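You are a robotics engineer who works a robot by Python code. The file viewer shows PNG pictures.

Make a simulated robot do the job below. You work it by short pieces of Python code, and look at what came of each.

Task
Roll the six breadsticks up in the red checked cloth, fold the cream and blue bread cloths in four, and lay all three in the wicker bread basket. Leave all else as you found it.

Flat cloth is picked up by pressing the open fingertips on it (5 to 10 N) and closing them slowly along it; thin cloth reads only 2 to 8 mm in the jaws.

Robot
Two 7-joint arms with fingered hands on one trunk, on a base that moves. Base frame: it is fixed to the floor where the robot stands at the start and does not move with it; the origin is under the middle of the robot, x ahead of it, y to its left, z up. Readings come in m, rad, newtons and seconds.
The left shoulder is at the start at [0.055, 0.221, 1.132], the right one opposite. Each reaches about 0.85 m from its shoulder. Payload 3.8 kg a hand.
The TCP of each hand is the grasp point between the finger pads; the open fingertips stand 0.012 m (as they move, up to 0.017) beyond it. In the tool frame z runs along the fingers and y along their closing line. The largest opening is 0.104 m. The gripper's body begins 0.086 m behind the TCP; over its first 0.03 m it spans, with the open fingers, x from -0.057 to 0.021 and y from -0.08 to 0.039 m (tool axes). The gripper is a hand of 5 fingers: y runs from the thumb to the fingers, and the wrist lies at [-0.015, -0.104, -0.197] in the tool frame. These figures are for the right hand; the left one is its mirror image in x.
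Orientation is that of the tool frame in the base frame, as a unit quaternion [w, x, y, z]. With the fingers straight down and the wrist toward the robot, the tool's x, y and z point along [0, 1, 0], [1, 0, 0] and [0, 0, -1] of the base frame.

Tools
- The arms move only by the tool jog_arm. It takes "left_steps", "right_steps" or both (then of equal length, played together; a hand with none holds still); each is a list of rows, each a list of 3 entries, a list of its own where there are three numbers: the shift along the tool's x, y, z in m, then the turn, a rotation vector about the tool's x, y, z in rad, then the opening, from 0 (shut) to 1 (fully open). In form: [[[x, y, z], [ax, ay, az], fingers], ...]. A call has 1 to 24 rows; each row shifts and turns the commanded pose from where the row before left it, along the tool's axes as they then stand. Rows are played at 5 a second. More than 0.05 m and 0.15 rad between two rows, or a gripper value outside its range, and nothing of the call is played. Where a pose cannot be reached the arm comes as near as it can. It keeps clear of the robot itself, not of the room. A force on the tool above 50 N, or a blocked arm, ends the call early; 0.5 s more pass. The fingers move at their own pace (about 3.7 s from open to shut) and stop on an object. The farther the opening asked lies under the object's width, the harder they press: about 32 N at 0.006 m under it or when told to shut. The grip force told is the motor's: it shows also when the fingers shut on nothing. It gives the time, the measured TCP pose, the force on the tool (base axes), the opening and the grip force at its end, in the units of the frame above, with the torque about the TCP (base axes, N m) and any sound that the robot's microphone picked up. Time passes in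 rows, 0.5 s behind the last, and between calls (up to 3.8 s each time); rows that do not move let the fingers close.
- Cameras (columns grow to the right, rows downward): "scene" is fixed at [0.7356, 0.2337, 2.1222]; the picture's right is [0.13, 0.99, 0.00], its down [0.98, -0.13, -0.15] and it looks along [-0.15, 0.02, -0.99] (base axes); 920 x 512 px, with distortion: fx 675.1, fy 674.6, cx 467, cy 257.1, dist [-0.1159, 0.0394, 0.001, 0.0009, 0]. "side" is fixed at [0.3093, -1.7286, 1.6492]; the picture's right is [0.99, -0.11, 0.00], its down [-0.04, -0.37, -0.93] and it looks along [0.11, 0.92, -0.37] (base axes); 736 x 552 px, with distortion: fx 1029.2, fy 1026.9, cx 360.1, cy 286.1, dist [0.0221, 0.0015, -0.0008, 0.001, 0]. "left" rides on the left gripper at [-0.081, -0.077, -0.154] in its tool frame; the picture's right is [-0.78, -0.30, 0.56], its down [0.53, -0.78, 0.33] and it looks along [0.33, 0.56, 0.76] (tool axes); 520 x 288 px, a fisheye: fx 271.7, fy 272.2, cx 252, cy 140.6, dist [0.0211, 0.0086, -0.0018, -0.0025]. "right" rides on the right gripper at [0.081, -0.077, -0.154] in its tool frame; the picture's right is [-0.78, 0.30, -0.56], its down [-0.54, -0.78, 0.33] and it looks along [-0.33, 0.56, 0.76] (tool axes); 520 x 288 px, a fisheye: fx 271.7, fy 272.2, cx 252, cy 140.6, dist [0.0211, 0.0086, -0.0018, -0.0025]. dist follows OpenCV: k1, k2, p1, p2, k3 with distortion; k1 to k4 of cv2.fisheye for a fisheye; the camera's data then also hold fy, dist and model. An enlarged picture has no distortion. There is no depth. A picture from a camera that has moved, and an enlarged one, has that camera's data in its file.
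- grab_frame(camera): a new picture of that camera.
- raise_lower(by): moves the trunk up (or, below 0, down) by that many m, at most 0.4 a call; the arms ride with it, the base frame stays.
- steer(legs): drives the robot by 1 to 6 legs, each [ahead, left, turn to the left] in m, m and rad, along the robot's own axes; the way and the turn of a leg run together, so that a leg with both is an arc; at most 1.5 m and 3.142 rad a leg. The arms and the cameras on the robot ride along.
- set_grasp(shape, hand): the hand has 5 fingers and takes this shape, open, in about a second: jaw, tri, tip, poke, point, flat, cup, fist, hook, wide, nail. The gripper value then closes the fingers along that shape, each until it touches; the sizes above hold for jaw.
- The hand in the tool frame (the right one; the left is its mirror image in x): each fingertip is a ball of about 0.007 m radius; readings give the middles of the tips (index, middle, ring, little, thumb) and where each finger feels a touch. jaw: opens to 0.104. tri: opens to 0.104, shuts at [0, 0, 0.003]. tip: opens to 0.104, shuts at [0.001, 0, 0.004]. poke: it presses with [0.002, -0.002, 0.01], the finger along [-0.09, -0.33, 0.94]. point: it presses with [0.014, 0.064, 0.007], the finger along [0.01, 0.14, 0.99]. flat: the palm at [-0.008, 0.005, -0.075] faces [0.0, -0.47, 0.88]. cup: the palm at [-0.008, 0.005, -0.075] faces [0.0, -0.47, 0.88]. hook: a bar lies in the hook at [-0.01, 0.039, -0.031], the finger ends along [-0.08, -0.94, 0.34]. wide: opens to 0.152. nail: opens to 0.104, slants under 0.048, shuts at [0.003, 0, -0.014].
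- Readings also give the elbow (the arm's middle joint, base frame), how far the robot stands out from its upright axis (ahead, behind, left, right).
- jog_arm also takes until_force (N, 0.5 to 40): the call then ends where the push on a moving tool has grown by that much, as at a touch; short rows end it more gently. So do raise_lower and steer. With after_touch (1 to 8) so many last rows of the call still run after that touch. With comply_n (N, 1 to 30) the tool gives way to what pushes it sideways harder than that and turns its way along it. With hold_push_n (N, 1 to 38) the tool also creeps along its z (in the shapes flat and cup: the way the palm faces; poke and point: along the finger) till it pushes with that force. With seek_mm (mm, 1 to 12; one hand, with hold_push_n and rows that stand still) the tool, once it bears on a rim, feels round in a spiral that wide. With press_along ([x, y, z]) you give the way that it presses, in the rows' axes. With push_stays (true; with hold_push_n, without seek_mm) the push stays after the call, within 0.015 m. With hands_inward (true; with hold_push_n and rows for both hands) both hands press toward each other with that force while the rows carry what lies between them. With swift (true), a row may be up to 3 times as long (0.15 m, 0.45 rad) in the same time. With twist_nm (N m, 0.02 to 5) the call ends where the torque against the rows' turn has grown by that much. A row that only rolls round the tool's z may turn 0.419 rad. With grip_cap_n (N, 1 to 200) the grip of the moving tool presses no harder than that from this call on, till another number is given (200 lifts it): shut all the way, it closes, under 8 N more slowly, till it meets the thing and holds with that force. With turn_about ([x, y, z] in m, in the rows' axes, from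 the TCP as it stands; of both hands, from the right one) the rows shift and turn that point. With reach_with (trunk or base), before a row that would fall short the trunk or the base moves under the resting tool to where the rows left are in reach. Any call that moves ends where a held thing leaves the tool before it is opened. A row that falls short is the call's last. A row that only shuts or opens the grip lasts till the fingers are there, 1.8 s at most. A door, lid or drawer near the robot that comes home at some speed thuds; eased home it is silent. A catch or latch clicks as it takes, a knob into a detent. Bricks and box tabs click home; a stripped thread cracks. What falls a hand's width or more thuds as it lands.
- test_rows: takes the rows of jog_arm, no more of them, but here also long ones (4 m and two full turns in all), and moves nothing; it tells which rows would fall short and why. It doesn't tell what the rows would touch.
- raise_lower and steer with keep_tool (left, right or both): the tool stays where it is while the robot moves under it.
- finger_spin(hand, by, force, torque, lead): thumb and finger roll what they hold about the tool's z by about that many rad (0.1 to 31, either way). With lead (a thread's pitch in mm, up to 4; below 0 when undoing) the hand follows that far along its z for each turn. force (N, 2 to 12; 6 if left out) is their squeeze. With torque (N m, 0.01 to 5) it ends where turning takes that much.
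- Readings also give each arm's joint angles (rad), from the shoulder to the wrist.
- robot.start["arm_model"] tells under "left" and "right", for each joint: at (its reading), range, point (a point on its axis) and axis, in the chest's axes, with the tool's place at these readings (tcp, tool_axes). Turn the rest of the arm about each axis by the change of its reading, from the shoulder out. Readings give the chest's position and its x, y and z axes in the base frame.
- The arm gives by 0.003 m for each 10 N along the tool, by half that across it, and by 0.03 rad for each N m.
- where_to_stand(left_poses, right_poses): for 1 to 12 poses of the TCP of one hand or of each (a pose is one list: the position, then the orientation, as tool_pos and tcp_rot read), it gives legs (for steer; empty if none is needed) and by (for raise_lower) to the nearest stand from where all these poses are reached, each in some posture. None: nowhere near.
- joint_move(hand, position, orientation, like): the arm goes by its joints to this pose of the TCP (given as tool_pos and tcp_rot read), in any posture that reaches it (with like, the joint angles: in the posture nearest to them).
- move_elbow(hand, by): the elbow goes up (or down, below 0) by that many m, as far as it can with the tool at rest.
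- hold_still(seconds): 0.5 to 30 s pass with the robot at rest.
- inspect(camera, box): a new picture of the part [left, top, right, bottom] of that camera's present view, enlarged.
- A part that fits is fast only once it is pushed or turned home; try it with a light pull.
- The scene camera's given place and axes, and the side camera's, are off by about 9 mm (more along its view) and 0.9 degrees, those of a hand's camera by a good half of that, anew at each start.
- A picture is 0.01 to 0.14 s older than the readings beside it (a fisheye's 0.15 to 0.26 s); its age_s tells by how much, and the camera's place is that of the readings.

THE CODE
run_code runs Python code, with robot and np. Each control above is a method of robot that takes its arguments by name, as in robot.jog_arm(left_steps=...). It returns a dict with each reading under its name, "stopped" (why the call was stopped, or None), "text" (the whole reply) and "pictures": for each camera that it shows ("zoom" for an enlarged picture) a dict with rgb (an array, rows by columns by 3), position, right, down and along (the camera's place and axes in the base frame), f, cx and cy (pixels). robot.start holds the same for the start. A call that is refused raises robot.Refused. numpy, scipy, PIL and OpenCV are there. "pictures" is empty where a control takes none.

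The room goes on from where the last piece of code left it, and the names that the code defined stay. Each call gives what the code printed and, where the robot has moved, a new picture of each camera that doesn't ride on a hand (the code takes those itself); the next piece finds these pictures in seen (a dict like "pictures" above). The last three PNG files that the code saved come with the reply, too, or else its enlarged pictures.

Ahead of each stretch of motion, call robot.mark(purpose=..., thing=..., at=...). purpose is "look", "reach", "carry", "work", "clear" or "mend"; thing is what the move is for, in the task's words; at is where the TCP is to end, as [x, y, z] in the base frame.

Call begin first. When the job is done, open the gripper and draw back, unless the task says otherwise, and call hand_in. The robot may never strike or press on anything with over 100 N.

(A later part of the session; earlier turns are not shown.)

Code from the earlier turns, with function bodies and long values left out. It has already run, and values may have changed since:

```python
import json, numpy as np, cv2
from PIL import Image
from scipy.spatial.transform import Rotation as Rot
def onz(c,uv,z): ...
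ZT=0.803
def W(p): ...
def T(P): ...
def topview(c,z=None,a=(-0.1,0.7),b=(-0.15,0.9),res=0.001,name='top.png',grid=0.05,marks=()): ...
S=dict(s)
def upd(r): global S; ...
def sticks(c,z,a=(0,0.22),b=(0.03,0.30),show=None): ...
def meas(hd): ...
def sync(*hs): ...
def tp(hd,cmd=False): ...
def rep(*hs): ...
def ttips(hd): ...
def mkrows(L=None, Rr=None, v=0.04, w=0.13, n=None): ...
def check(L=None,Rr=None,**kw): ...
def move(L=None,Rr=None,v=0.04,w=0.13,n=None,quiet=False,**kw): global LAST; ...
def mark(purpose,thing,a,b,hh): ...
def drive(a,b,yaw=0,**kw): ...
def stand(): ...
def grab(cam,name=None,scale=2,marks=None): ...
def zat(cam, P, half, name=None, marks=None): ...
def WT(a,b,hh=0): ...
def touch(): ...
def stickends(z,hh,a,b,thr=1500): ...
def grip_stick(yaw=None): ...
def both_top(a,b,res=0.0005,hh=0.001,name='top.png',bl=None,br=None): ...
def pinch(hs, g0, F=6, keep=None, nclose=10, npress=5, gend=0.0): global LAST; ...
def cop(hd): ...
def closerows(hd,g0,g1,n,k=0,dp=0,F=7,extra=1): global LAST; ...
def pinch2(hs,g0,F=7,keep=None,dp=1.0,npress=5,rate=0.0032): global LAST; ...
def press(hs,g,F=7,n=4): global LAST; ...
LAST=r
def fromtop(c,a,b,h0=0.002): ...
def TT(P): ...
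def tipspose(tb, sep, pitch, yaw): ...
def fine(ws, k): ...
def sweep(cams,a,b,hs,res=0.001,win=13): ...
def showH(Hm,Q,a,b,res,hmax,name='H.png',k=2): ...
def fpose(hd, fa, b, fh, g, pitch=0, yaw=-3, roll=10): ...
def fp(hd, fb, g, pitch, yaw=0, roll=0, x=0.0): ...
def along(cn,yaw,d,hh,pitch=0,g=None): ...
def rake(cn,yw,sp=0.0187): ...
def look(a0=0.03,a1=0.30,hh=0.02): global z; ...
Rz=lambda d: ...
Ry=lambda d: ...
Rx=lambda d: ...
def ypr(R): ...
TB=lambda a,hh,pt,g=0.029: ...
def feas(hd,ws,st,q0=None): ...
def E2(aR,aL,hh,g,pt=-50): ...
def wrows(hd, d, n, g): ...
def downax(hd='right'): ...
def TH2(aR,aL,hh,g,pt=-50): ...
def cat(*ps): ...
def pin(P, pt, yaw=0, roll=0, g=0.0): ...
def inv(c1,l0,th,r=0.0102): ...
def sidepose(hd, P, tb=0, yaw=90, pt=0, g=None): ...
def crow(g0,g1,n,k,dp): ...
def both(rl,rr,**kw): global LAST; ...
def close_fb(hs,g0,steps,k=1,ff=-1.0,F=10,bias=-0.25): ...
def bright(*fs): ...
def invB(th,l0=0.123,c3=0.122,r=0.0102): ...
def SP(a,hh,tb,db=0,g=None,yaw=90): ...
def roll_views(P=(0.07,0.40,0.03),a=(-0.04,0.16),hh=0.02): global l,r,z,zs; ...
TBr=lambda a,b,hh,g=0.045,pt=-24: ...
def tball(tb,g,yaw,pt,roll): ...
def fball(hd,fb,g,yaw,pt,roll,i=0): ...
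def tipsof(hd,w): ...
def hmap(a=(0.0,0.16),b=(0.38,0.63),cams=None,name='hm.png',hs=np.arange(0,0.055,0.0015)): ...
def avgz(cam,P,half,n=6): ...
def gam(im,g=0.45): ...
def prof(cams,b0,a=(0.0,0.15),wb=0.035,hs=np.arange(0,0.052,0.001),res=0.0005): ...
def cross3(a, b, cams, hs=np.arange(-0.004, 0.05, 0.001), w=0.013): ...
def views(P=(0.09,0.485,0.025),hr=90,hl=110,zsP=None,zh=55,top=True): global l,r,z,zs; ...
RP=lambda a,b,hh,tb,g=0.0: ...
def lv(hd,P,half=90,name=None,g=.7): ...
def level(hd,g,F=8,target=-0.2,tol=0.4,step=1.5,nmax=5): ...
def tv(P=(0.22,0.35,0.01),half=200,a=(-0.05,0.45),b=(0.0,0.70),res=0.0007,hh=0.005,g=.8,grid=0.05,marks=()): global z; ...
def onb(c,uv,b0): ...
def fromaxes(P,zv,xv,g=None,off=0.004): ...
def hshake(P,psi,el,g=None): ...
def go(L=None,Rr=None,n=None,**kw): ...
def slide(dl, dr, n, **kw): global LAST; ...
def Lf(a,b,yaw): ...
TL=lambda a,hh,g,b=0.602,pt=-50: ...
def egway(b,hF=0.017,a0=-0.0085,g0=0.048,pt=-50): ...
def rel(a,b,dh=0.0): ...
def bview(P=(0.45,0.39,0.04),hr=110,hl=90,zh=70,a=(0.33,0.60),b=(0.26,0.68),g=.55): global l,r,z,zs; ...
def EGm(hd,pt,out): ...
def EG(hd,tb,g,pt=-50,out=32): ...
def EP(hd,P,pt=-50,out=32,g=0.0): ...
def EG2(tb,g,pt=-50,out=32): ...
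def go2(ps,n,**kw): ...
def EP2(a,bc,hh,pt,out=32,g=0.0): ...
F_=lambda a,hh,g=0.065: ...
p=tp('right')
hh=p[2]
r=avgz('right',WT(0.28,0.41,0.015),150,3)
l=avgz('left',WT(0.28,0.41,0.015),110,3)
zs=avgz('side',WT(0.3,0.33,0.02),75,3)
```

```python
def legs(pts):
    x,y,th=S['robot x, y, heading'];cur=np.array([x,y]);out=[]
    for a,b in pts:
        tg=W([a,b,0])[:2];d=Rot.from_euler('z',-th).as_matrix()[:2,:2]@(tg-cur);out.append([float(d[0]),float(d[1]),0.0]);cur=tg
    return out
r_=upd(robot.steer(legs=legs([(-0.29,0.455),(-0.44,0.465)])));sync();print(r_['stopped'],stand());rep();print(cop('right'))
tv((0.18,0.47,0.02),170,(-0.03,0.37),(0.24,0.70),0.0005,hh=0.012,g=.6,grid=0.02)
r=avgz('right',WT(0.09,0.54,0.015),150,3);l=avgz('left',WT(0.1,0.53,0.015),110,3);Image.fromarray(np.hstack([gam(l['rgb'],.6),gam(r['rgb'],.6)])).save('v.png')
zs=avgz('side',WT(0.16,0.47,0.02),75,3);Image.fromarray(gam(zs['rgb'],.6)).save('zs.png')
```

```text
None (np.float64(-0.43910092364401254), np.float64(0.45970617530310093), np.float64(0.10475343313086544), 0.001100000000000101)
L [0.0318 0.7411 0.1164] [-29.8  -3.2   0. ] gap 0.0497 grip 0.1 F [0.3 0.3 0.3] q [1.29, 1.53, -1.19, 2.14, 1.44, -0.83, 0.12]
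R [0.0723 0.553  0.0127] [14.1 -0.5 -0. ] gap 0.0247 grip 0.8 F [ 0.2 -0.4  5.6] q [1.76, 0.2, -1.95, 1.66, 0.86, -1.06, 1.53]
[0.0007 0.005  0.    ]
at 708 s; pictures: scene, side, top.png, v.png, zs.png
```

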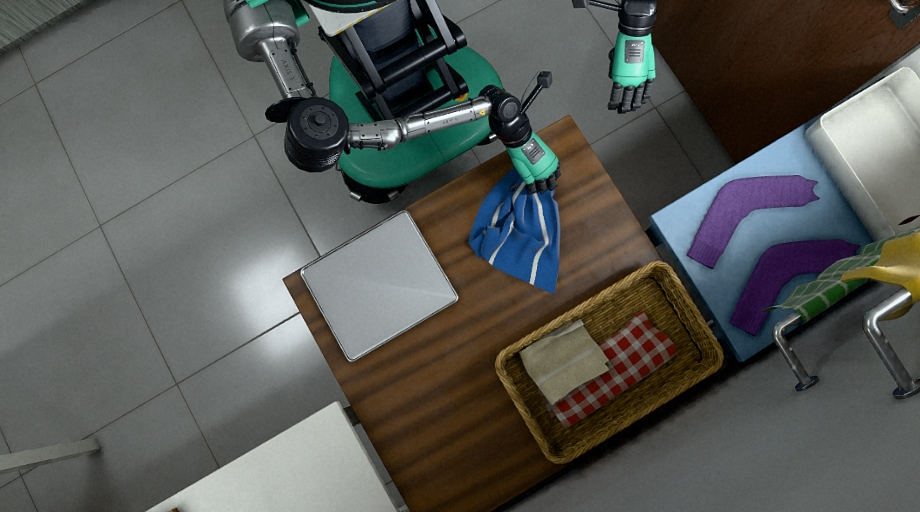

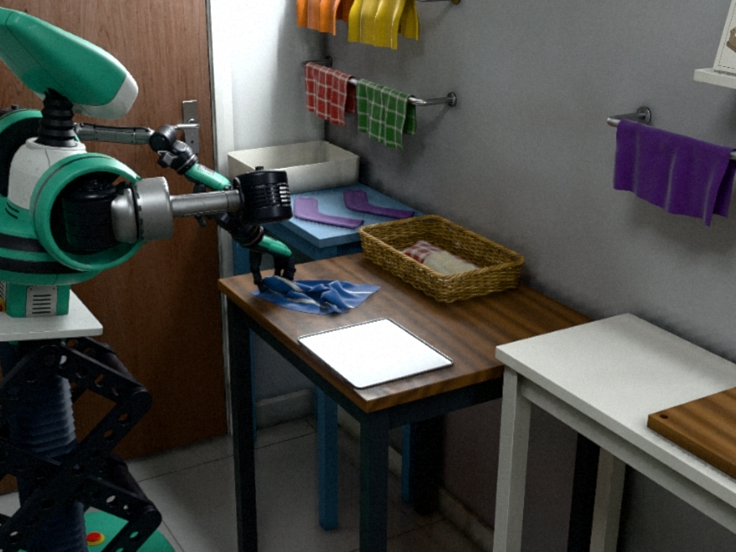

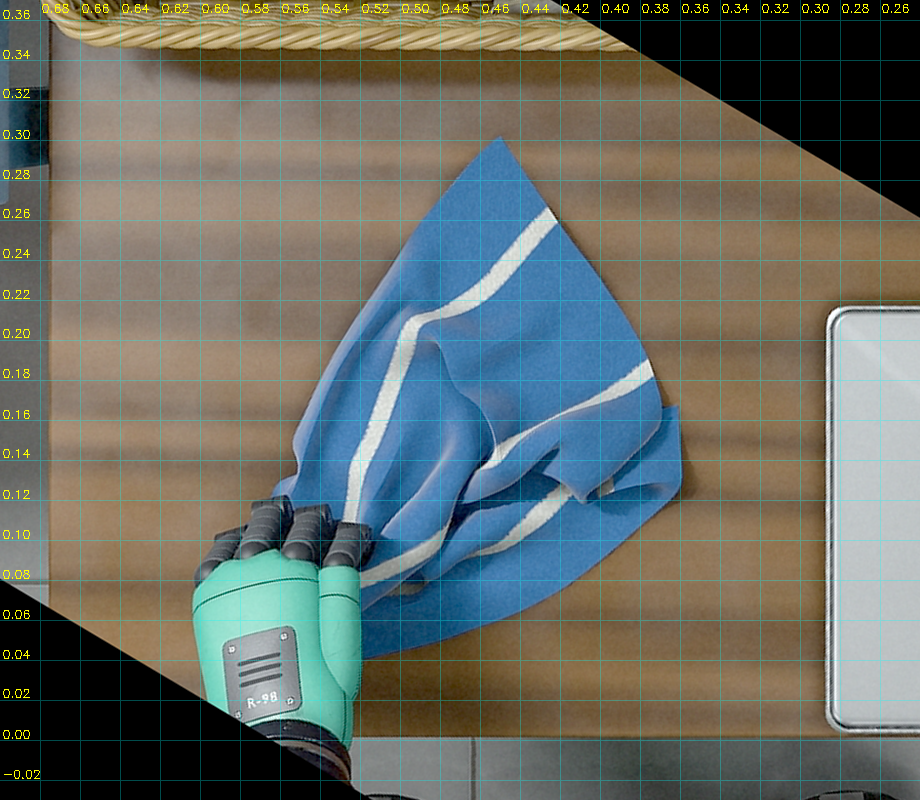

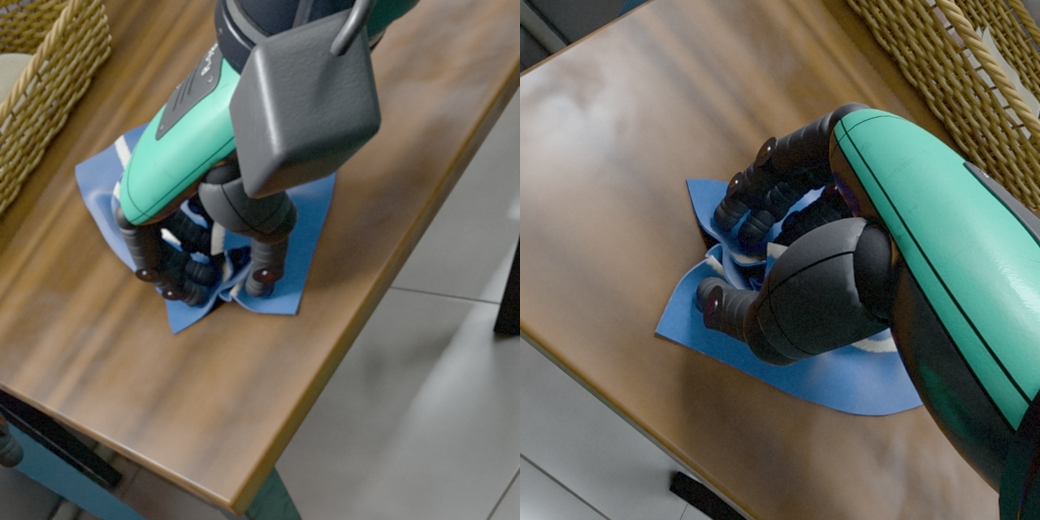

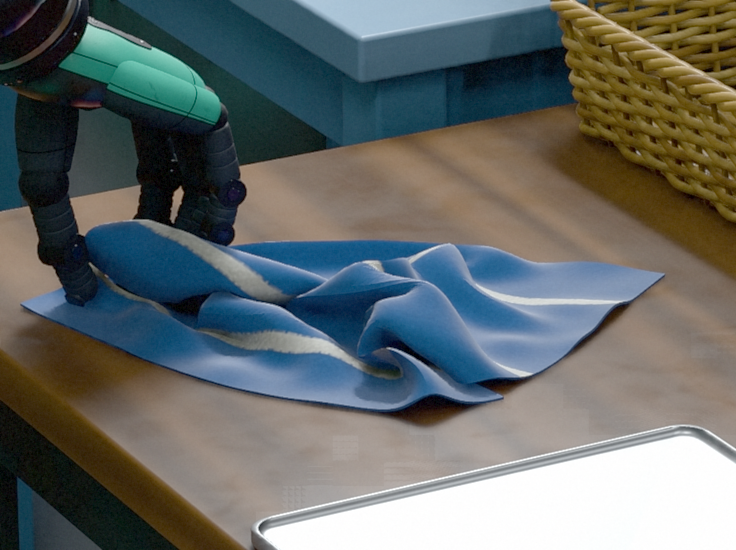

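```python
mark('reach','corners of the blue bread cloth',0.03,0.52,0.03)
Rw=[(0.072,0.553,0.05,14,0,0,0.05),(0.04,0.50,0.07,25,3,5,0.085)]
Lw=[(0.04,0.72,0.10,-32,-1,-2,0.07),(0.06,0.68,0.08,-40,3,-5,0.085)]
go(Lw,Rw,n=[2,4]);sync()
z=avgz('scene',WT(0.1,0.55,0.02),75,3);z['rgb']=gam(z['rgb'],.6);topview(z,ZT+0.008,(-0.02,0.22),(0.42,0.70),0.0003,'top.png',0.02)
r=avgz('right',WT(0.08,0.56,0.01),110,3);l=avgz('left',WT(0.08,0.57,0.01),110,3);Image.fromarray(np.hstack([gam(l['rgb'],.6),gam(r['rgb'],.6)])).save('v.png')
```

```text
L [0.0617 0.6793 0.0792] [-39.7   3.1  -4.9] gap 0.085 grip 0.0 F [0.5 0.3 0.5] q [1.29, 1.21, -1.21, 1.92, 1.51, -0.98, -0.02]
R [0.0415 0.4988 0.0681] [25.1  3.   4.9] gap 0.0837 grip 0.0 F [-0.2 -0.4 -0.4] q [1.87, 0.51, -1.89, 1.92, 1.06, -0.94, 1.23]
at 710 s; pictures: scene, side, top.png, v.png
```

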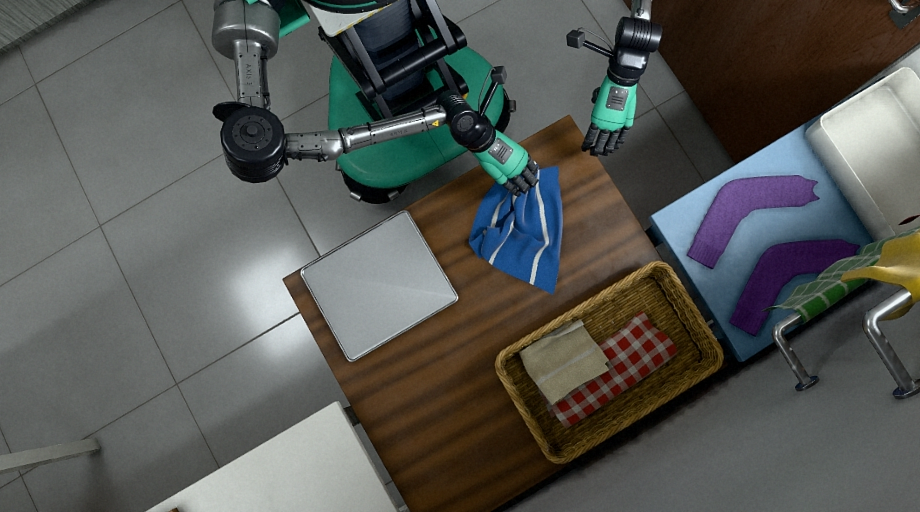

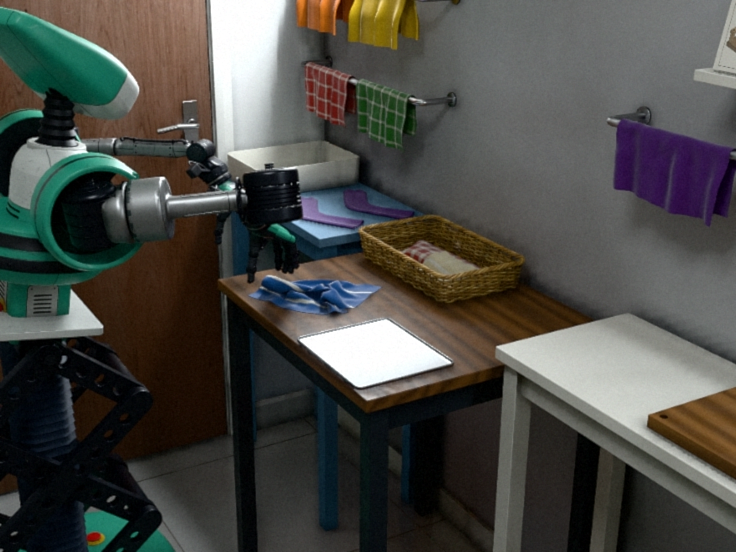

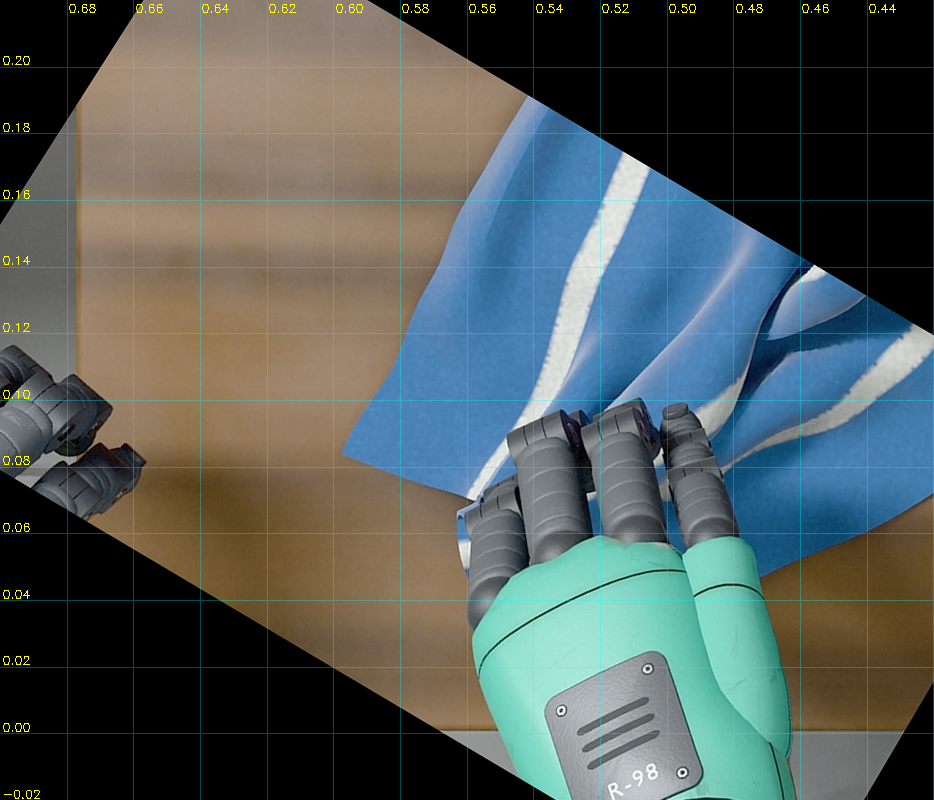

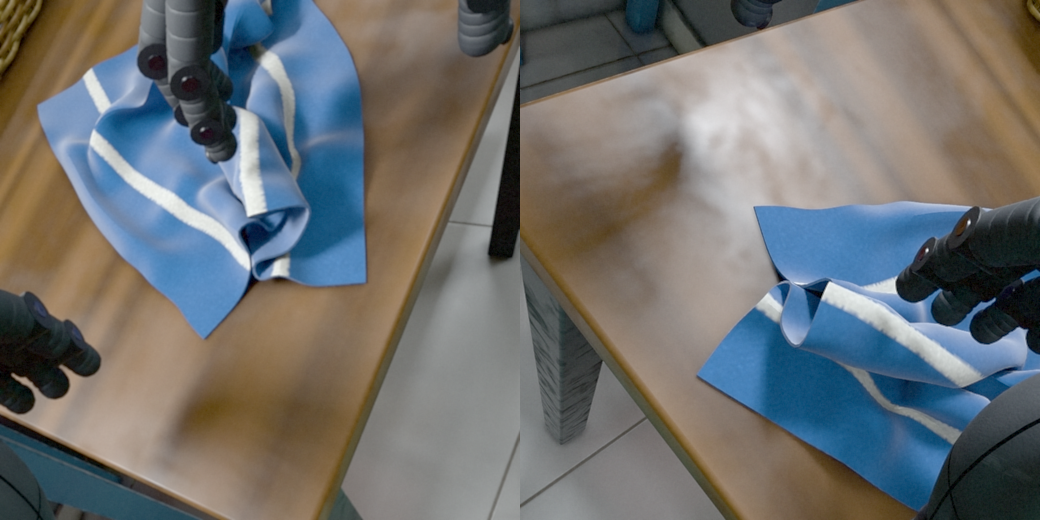

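```python
z=avgz('scene',WT(0.12,0.42,0.01),70,4);z['rgb']=gam(z['rgb'],.6);topview(z,ZT+0.008,(0.02,0.22),(0.32,0.54),0.00025,'top.png',0.02)
zs=avgz('side',WT(0.13,0.39,0.01),35,4);Image.fromarray(gam(zs['rgb'],.6)).save('zs.png')
l=avgz('left',WT(0.11,0.43,0.01),55,4);Image.fromarray(gam(l['rgb'],.6)).resize((780,780),Image.LANCZOS).save('zl.png')
l0=avgz('left',WT(0.08,0.57,0.01),110,2);print(T(np.ravel(onz(l0,(367,285),ZT+0.003))[:3]),T(np.ravel(onz(l0,(205,338),ZT+0.003))[:3]),T(np.ravel(onz(l0,(364,130),ZT+0.003))[:3]))
```

```text
[0.0194 0.5559 0.806 ] [0.0841 0.6008 0.806 ] [0.0503 0.4726 0.806 ]
at 710 s; pictures: top.png, zs.png, zl.png
```

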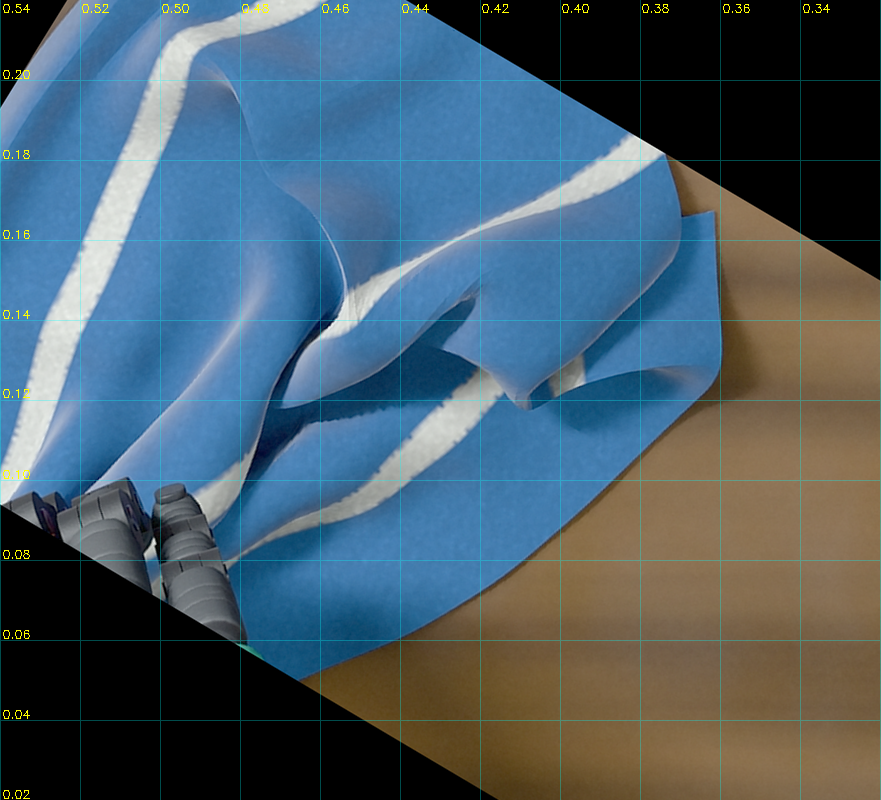

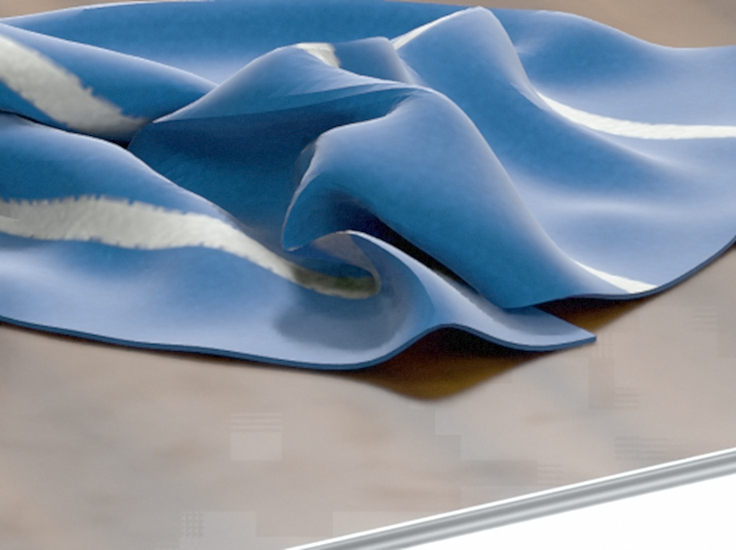

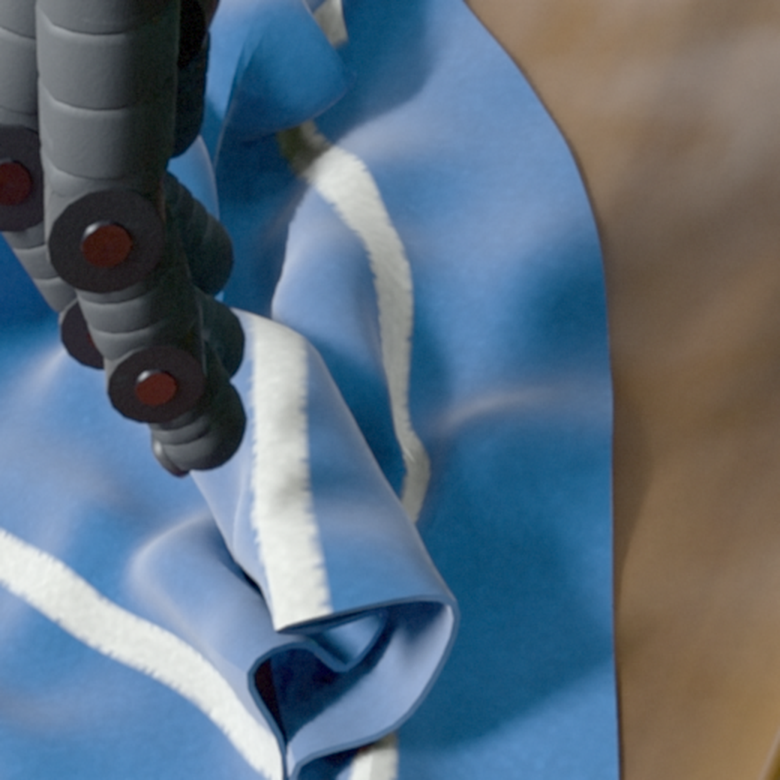

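```python
RI=lambda a,b,hh,yaw=18,pt=7,ro=-8,g=0.05:fball('right',(a,b,hh),g,yaw,pt,ro,0)
LM=lambda a,b,hh,yaw=0,pt=-30,ro=0,g=0.06:fball('left',(a,b,hh),g,yaw,pt,ro,1)
Rw=[RI(0.125,0.41,0.065,20,5,-3),RI(0.149,0.37,0.035),RI(0.149,0.37,0.013)]
Lw=[LM(0.05,0.63,0.075,-20,-12),LM(0.049,0.54,0.04,-3,-27),LM(0.049,0.535,0.013)]
go(Lw,Rw,n=[4,4,2]);print(ttips('left'));print(ttips('right'))
both(wrows('left',(0,0,0),4,0.06),wrows('right',(0,0,0),4,0.05),hold_push_n=4.5);print(ttips('left'));print(ttips('right'))
zs=avgz('side',WT(0.11,0.41,0.01),50,2);Image.fromarray(gam(zs['rgb'],.6)).save('zs.png')
r=avgz('right',WT(0.14,0.38,0.01),70,2);l=avgz('left',WT(0.05,0.52,0.01),90,2);Image.fromarray(np.hstack([gam(l['rgb'],.6),gam(r['rgb'],.6)])).save('v.png')
```

```text
L [ 0.0143  0.5249 -0.002 ] [ -0.4 -29.8  -0. ] gap 0.0606 grip 0.0 F [0.3 0.2 0.5] q [0.83, 0.76, -1.48, 2.22, -0.42, -1.43, 1.55]
R [0.1201 0.3565 0.0213] [17.8  6.8 -7.7] gap 0.0494 grip 0.1 F [-0.1 -0.3 -0.2] q [1.87, 0.63, -2.03, 1.74, 1.06, -0.95, 1.01]
[[ 0.0489  0.519   0.0131]
 [ 0.048   0.5365  0.0127]
 [ 0.0476  0.5523  0.0171]
 [ 0.0432  0.5676  0.0278]
 [-0.0176  0.525  -0.0235]]
[[0.149  0.3705 0.0124]
 [0.1533 0.3552 0.0155]
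 [0.1597 0.3395 0.0204]
 [0.1669 0.3284 0.0348]
 [0.0893 0.3473 0.0224]]
L [ 0.0166  0.5249 -0.0061] [ -0.4 -30.   -0.1] gap 0.0608 grip 0.1 F [-0.1  0.4  2.2] q [0.83, 0.75, -1.48, 2.2, -0.43, -1.42, 1.56]
R [0.1205 0.3558 0.0174] [17.8  6.3 -7.7] gap 0.0491 grip 0.0 F [0.  0.1 5.1] q [1.86, 0.64, -2.03, 1.74, 1.04, -0.94, 1.02]
['right_touch: [[0.0094, 0.0334, 0.012], -, -, -, -]']
[array([-0.0521,  0.0366,  0.0212]), array([ 0.0167,  0.04  , -0.0067])]
[[ 0.0512  0.519   0.0091]
 [ 0.0503  0.5365  0.0087]
 [ 0.0498  0.5523  0.013 ]
 [ 0.0454  0.5677  0.0238]
 [-0.0153  0.525  -0.0277]]
[[0.1485 0.3695 0.0099]
 [0.1537 0.3545 0.0119]
 [0.16   0.3388 0.0168]
 [0.1672 0.3277 0.0312]
 [0.0896 0.3466 0.0182]]
at 715 s; pictures: scene, side, zs.png, v.png
```

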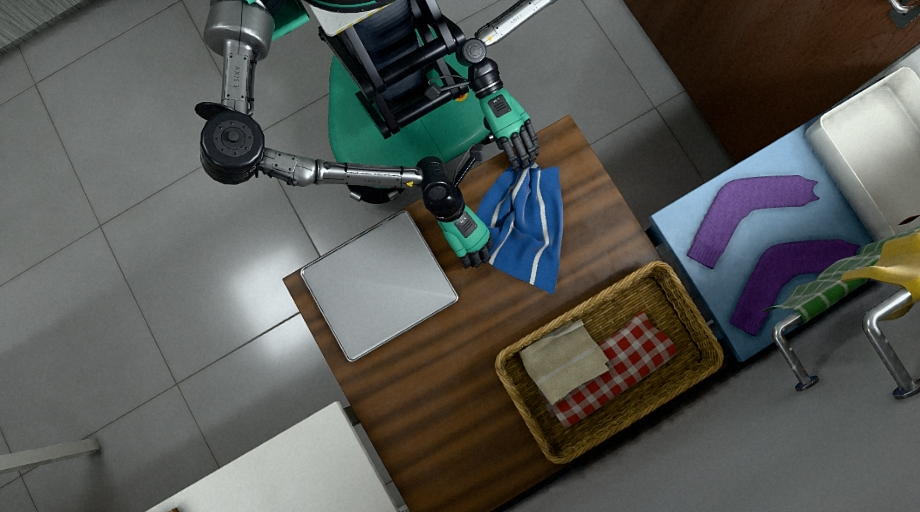

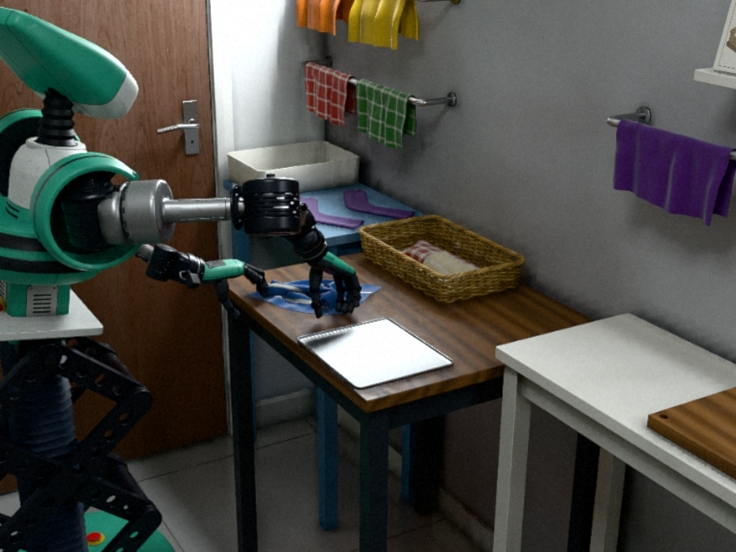

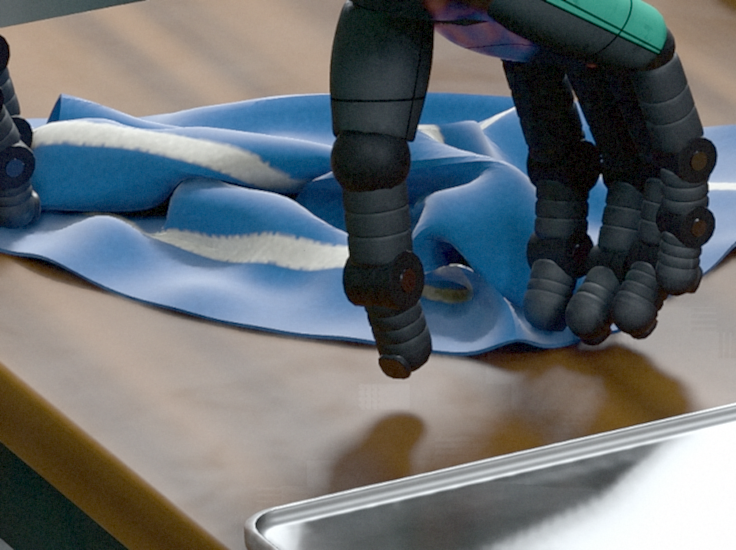

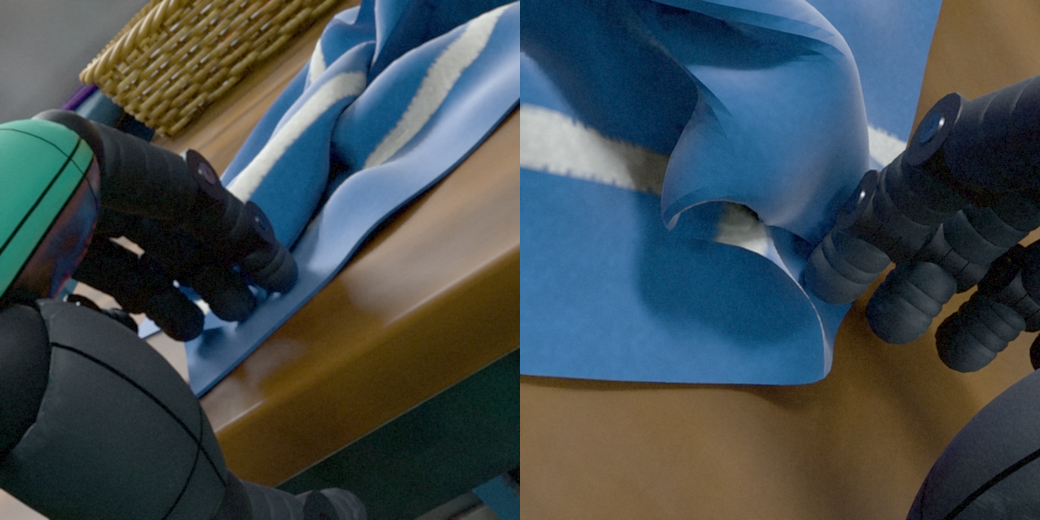

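```python
mark('work','blue bread cloth',0.0,0.36,0.015)
def shifted(hd,ds):
    p=tp(hd);return [(p[0]+d[0],p[1]+d[1],p[2]+(d[2] if len(d)>2 else 0),p[3],p[4],p[5]) for d in ds]
Lw=shifted('left',[(-0.012,0.02),(-0.022,0.035),(-0.03,0.048),(-0.037,0.057)])
Rw=shifted('right',[(0.0,-0.012),(-0.04,-0.015),(-0.09,-0.011),(-0.133,-0.002)])
go(Lw,Rw,n=[3,3,3,3],hold_push_n=4.5);print(ttips('left')[[0,1,4]]);print(ttips('right')[[0,1,4]])
def wv(P=(0.02,0.48,0.01),a=(-0.05,0.33),b=(0.27,0.70),hh=0.008,Pr=None,Pl=None,hr=110,zh=80,zsP=None,res=0.0005):
    global z,zs,r,l
    z=avgz('scene',WT((a[0]+a[1])/2,(b[0]+b[1])/2,hh),175,2);z['rgb']=gam(z['rgb'],.65);topview(z,ZT+hh,a,b,res,'top.png',0.02)
    r=avgz('right',WT(*(Pr or P)),hr,2);l=avgz('left',WT(*(Pl or P)),hr,2);Image.fromarray(np.hstack([gam(l['rgb'],.6),gam(r['rgb'],.6)])).save('v.png')
    zs=avgz('side',WT(*(zsP or P)),zh,2);Image.fromarray(gam(zs['rgb'],.6)).save('zs.png')
wv(Pr=(0.02,0.39,0.0),Pl=(0.02,0.57,0.0),zsP=(0.1,0.45,0.01))
```

```text
L [-0.016   0.5805 -0.0073] [ -0.4 -30.9  -0.3] gap 0.0603 grip 0.1 F [ 1.7 -0.7 10.5] q [0.75, 0.99, -1.49, 2.34, -0.54, -1.35, 1.64]
R [-0.014   0.3518  0.0162] [17.7  6.8 -7.8] gap 0.0494 grip 0.1 F [ 0.8 -0.7  2.8] q [1.84, 0.84, -2.04, 2.25, 0.8, -1.16, 1.3]
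[[ 0.0184  0.5746  0.0085]
 [ 0.0175  0.5921  0.0079]
 [-0.0475  0.5804 -0.0294]]
[[ 0.0144  0.3658  0.0083]
 [ 0.0191  0.3504  0.0105]
 [-0.0449  0.3426  0.0172]]
at 718 s; pictures: scene, side, top.png, v.png, zs.png
```

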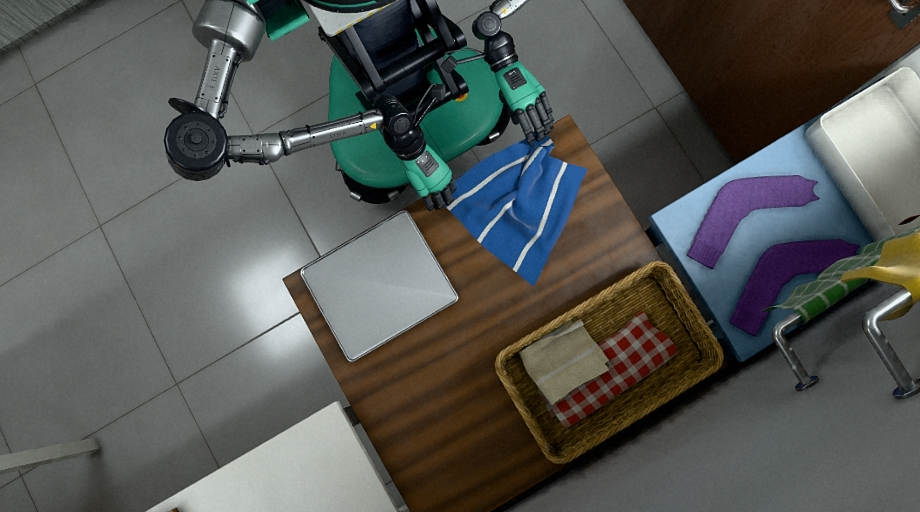

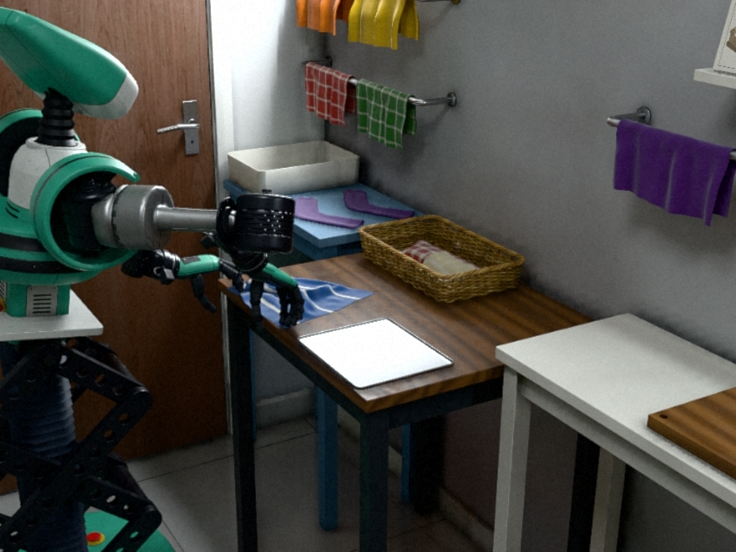

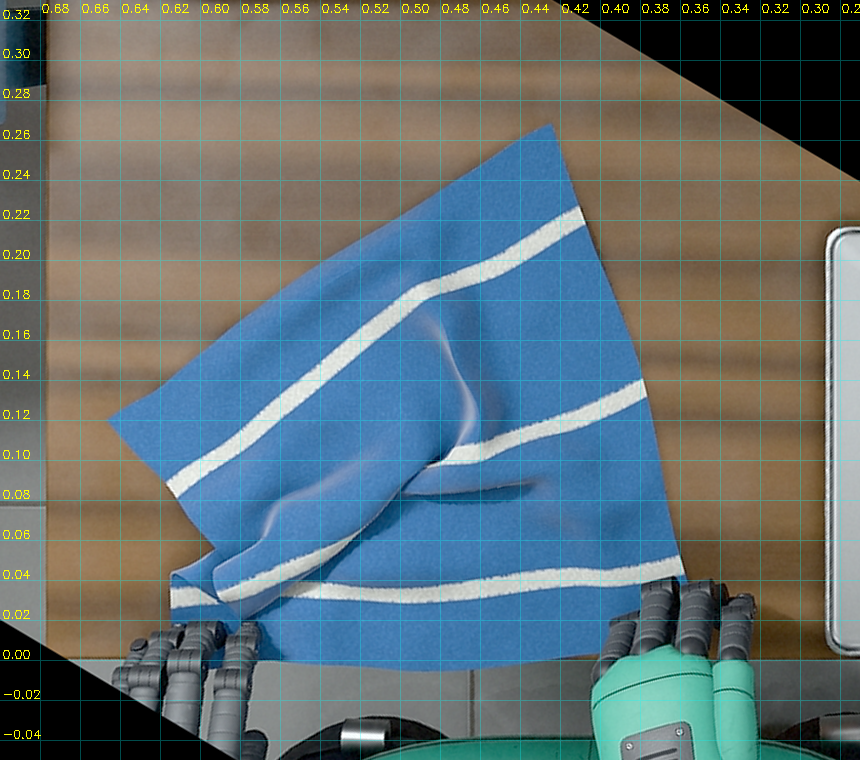

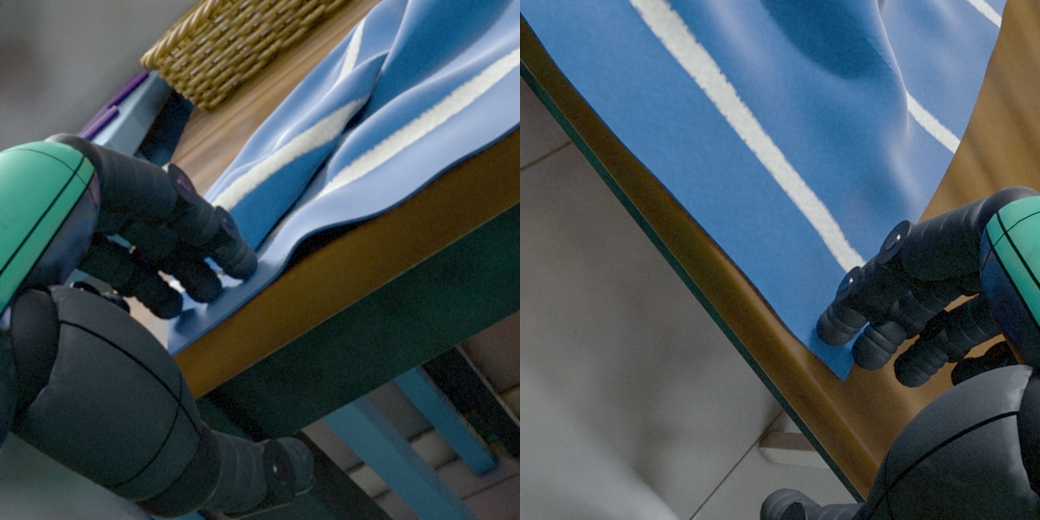

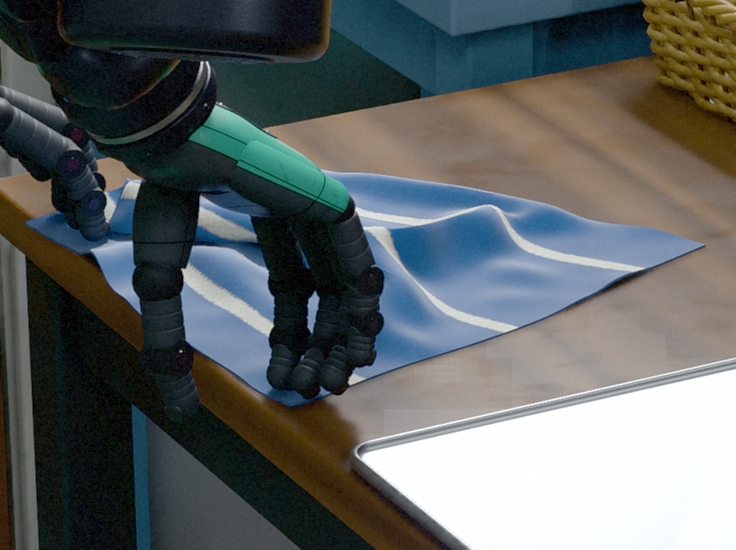

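```python
RM=lambda a,b,hh,yaw,pt=6,ro=0,g=0.04:fball('right',(a,b,hh),g,yaw,pt,ro,1)
mark('reach','far corner of the blue bread cloth',0.10,0.59,0.015)
go(Rr=[RM(0.03,0.37,0.05,22,7,-5),RM(0.11,0.56,0.065,45),RM(0.124,0.606,0.035,48),RM(0.124,0.606,0.013,48)],n=[2,6,2,2]);print(ttips('right'))
both(None,wrows('right',(0,0,0),3,0.04),hold_push_n=4.5)
mark('work','blue bread cloth',0.215,0.575,0.015)
hh=ttips('right')[1][2]
go(Rr=[RM(0.165,0.602,hh,36),RM(0.205,0.594,hh,24),RM(0.237,0.584,hh,12)],n=[3,3,3],hold_push_n=4.5);rep('left')
wv(Pr=(0.22,0.57,0.0),Pl=(0.02,0.57,0.0),zsP=(0.13,0.47,0.01))
```

```text
R [0.0975 0.5946 0.0176] [48.1  6.3  0. ] gap 0.039 grip 0.2 F [-0.1 -0.3 -0.3] q [1.68, 0.11, -1.82, 1.3, 1.35, -0.82, 0.48]
[[0.1106 0.6189 0.0103]
 [0.124  0.6064 0.0108]
 [0.1373 0.5967 0.014 ]
 [0.1497 0.5882 0.0265]
 [0.0789 0.5729 0.0174]]
R [0.0976 0.5953 0.0167] [48.1  5.9 -0.1] gap 0.04 grip 0.1 F [ 0.6 -0.6  5.6] q [1.68, 0.11, -1.82, 1.3, 1.34, -0.81, 0.49]
[]
[array([ 0.0025,  0.0348, -0.0036])]
R [0.2075 0.5903 0.0178] [12.5  6.   0.1] gap 0.0398 grip 0.1 F [-2.   0.5  9.3] q [1.6, -0.25, -1.78, 0.56, 1.29, -0.94, 0.75]
L [-0.0168  0.5808 -0.0071] [ -0.3 -30.9  -0.2] gap 0.0595 grip 0.1 F [1.5 0.5 9.8] q [0.75, 0.99, -1.49, 2.34, -0.54, -1.35, 1.64]
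at 725 s; pictures: scene, side, top.png, v.png, zs.png
```

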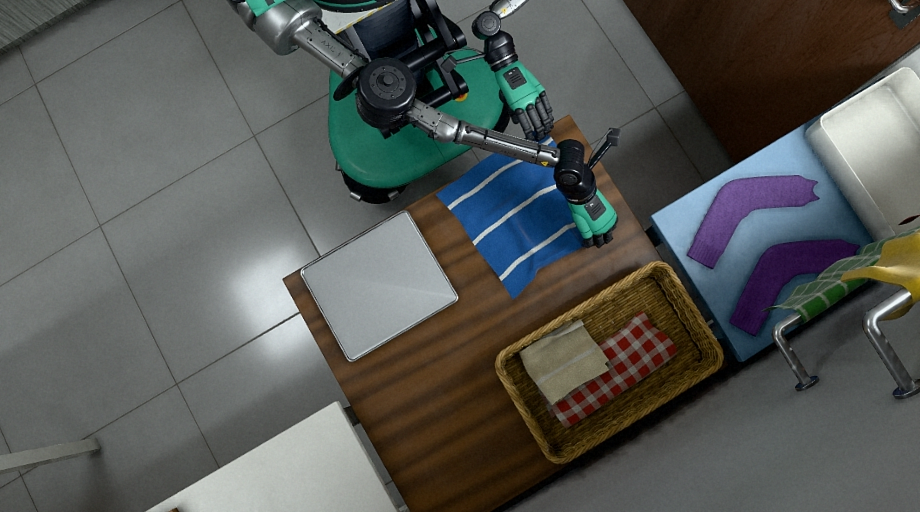

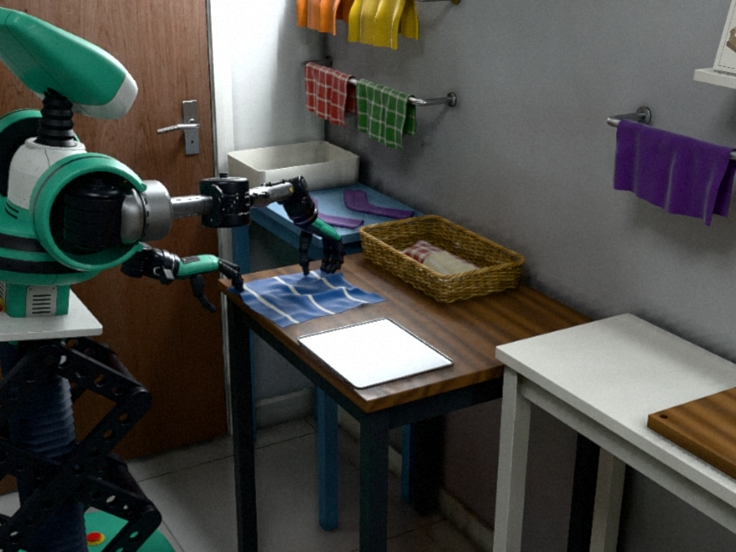

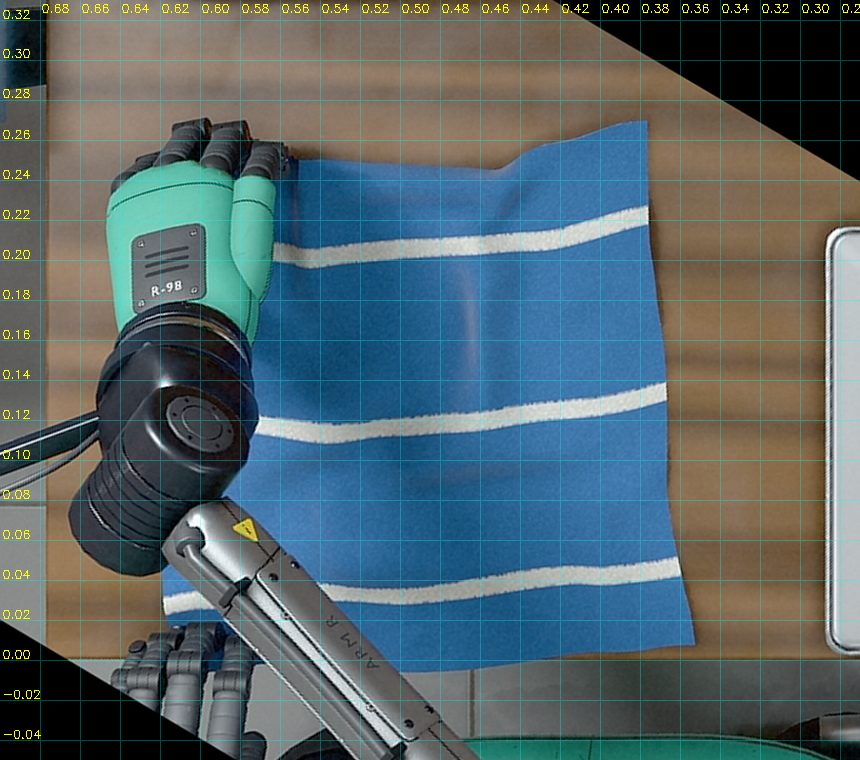

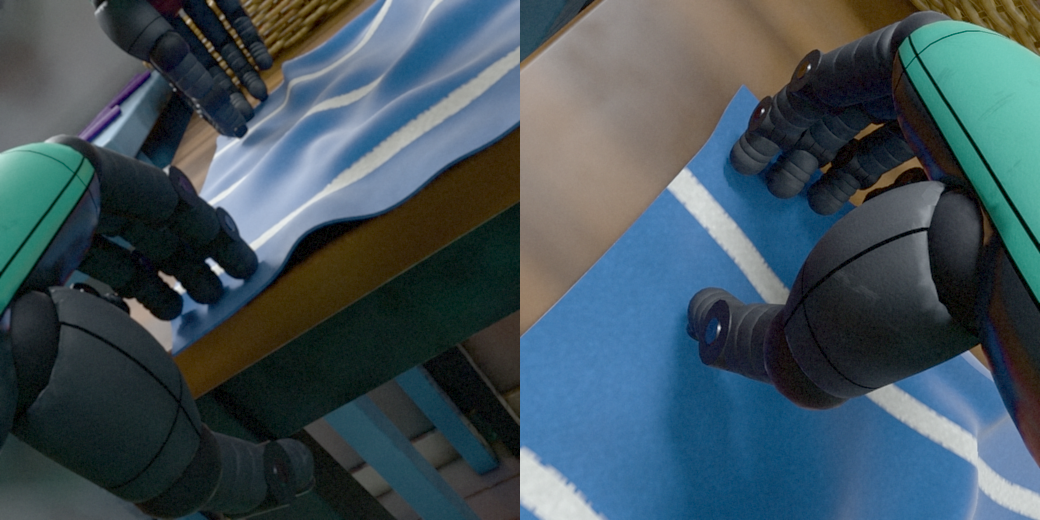

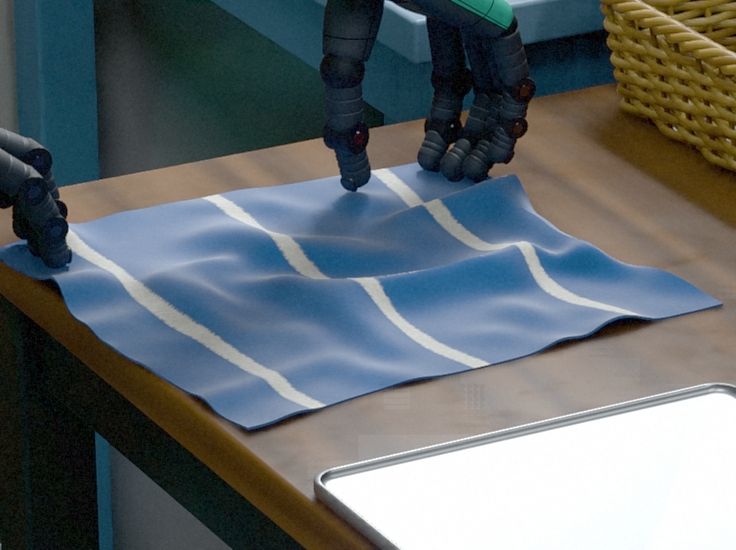

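```python
go(Rr=[RM(0.237,0.575,0.04,10),RM(0.243,0.43,0.045,3),RM(0.245,0.402,0.0125,0)],n=[2,4,2])
both(None,wrows('right',(0,0,0),2,0.04)+wrows('right',(-0.008,-0.028,0),3,0.04),hold_push_n=4)
mark('reach','near corners of the blue bread cloth',0.0,0.375,0.0)
RE=lambda a,b,hh,pt=-50,g=0.062:fball('right',(a,b,hh),g,0,pt,0,1)
LE=lambda a,b,hh,pt=-50,g=0.062:fball('left',(a,b,hh),g,0,pt,0,1)
go(Rr=[RM(0.225,0.372,0.045,0,2,0,0.062),RE(0.09,0.37,0.075,-22)],n=[2,5]);sync('right')
wv(Pr=(0.05,0.40,0.0),Pl=(0.02,0.57,0.0),zsP=(0.13,0.47,0.01))
```

```text
R [0.2185 0.4119 0.0172] [-0.2  6.3 -0.3] gap 0.0403 grip 0.1 F [-0.1  0.2  1.1] q [1.59, 0.32, -1.68, 1.16, 1.05, -1.06, 1.01]
R [0.2109 0.3839 0.0173] [-0.2  6.  -0.3] gap 0.0403 grip 0.0 F [-0.1  0.6  3.1] q [1.59, 0.42, -1.68, 1.25, 1.04, -1.06, 1.01]
[]
[array([ 0.0256,  0.0386, -0.0042])]
R [0.0519 0.3816 0.0646] [ -0.3 -21.7   0. ] gap 0.0611 grip 0.1 F [-0.  -0.5 -0.4] q [1.57, 0.81, -1.83, 2.27, 0.2, -1.42, 1.73]
at 730 s; pictures: scene, side, top.png, v.png, zs.png
```

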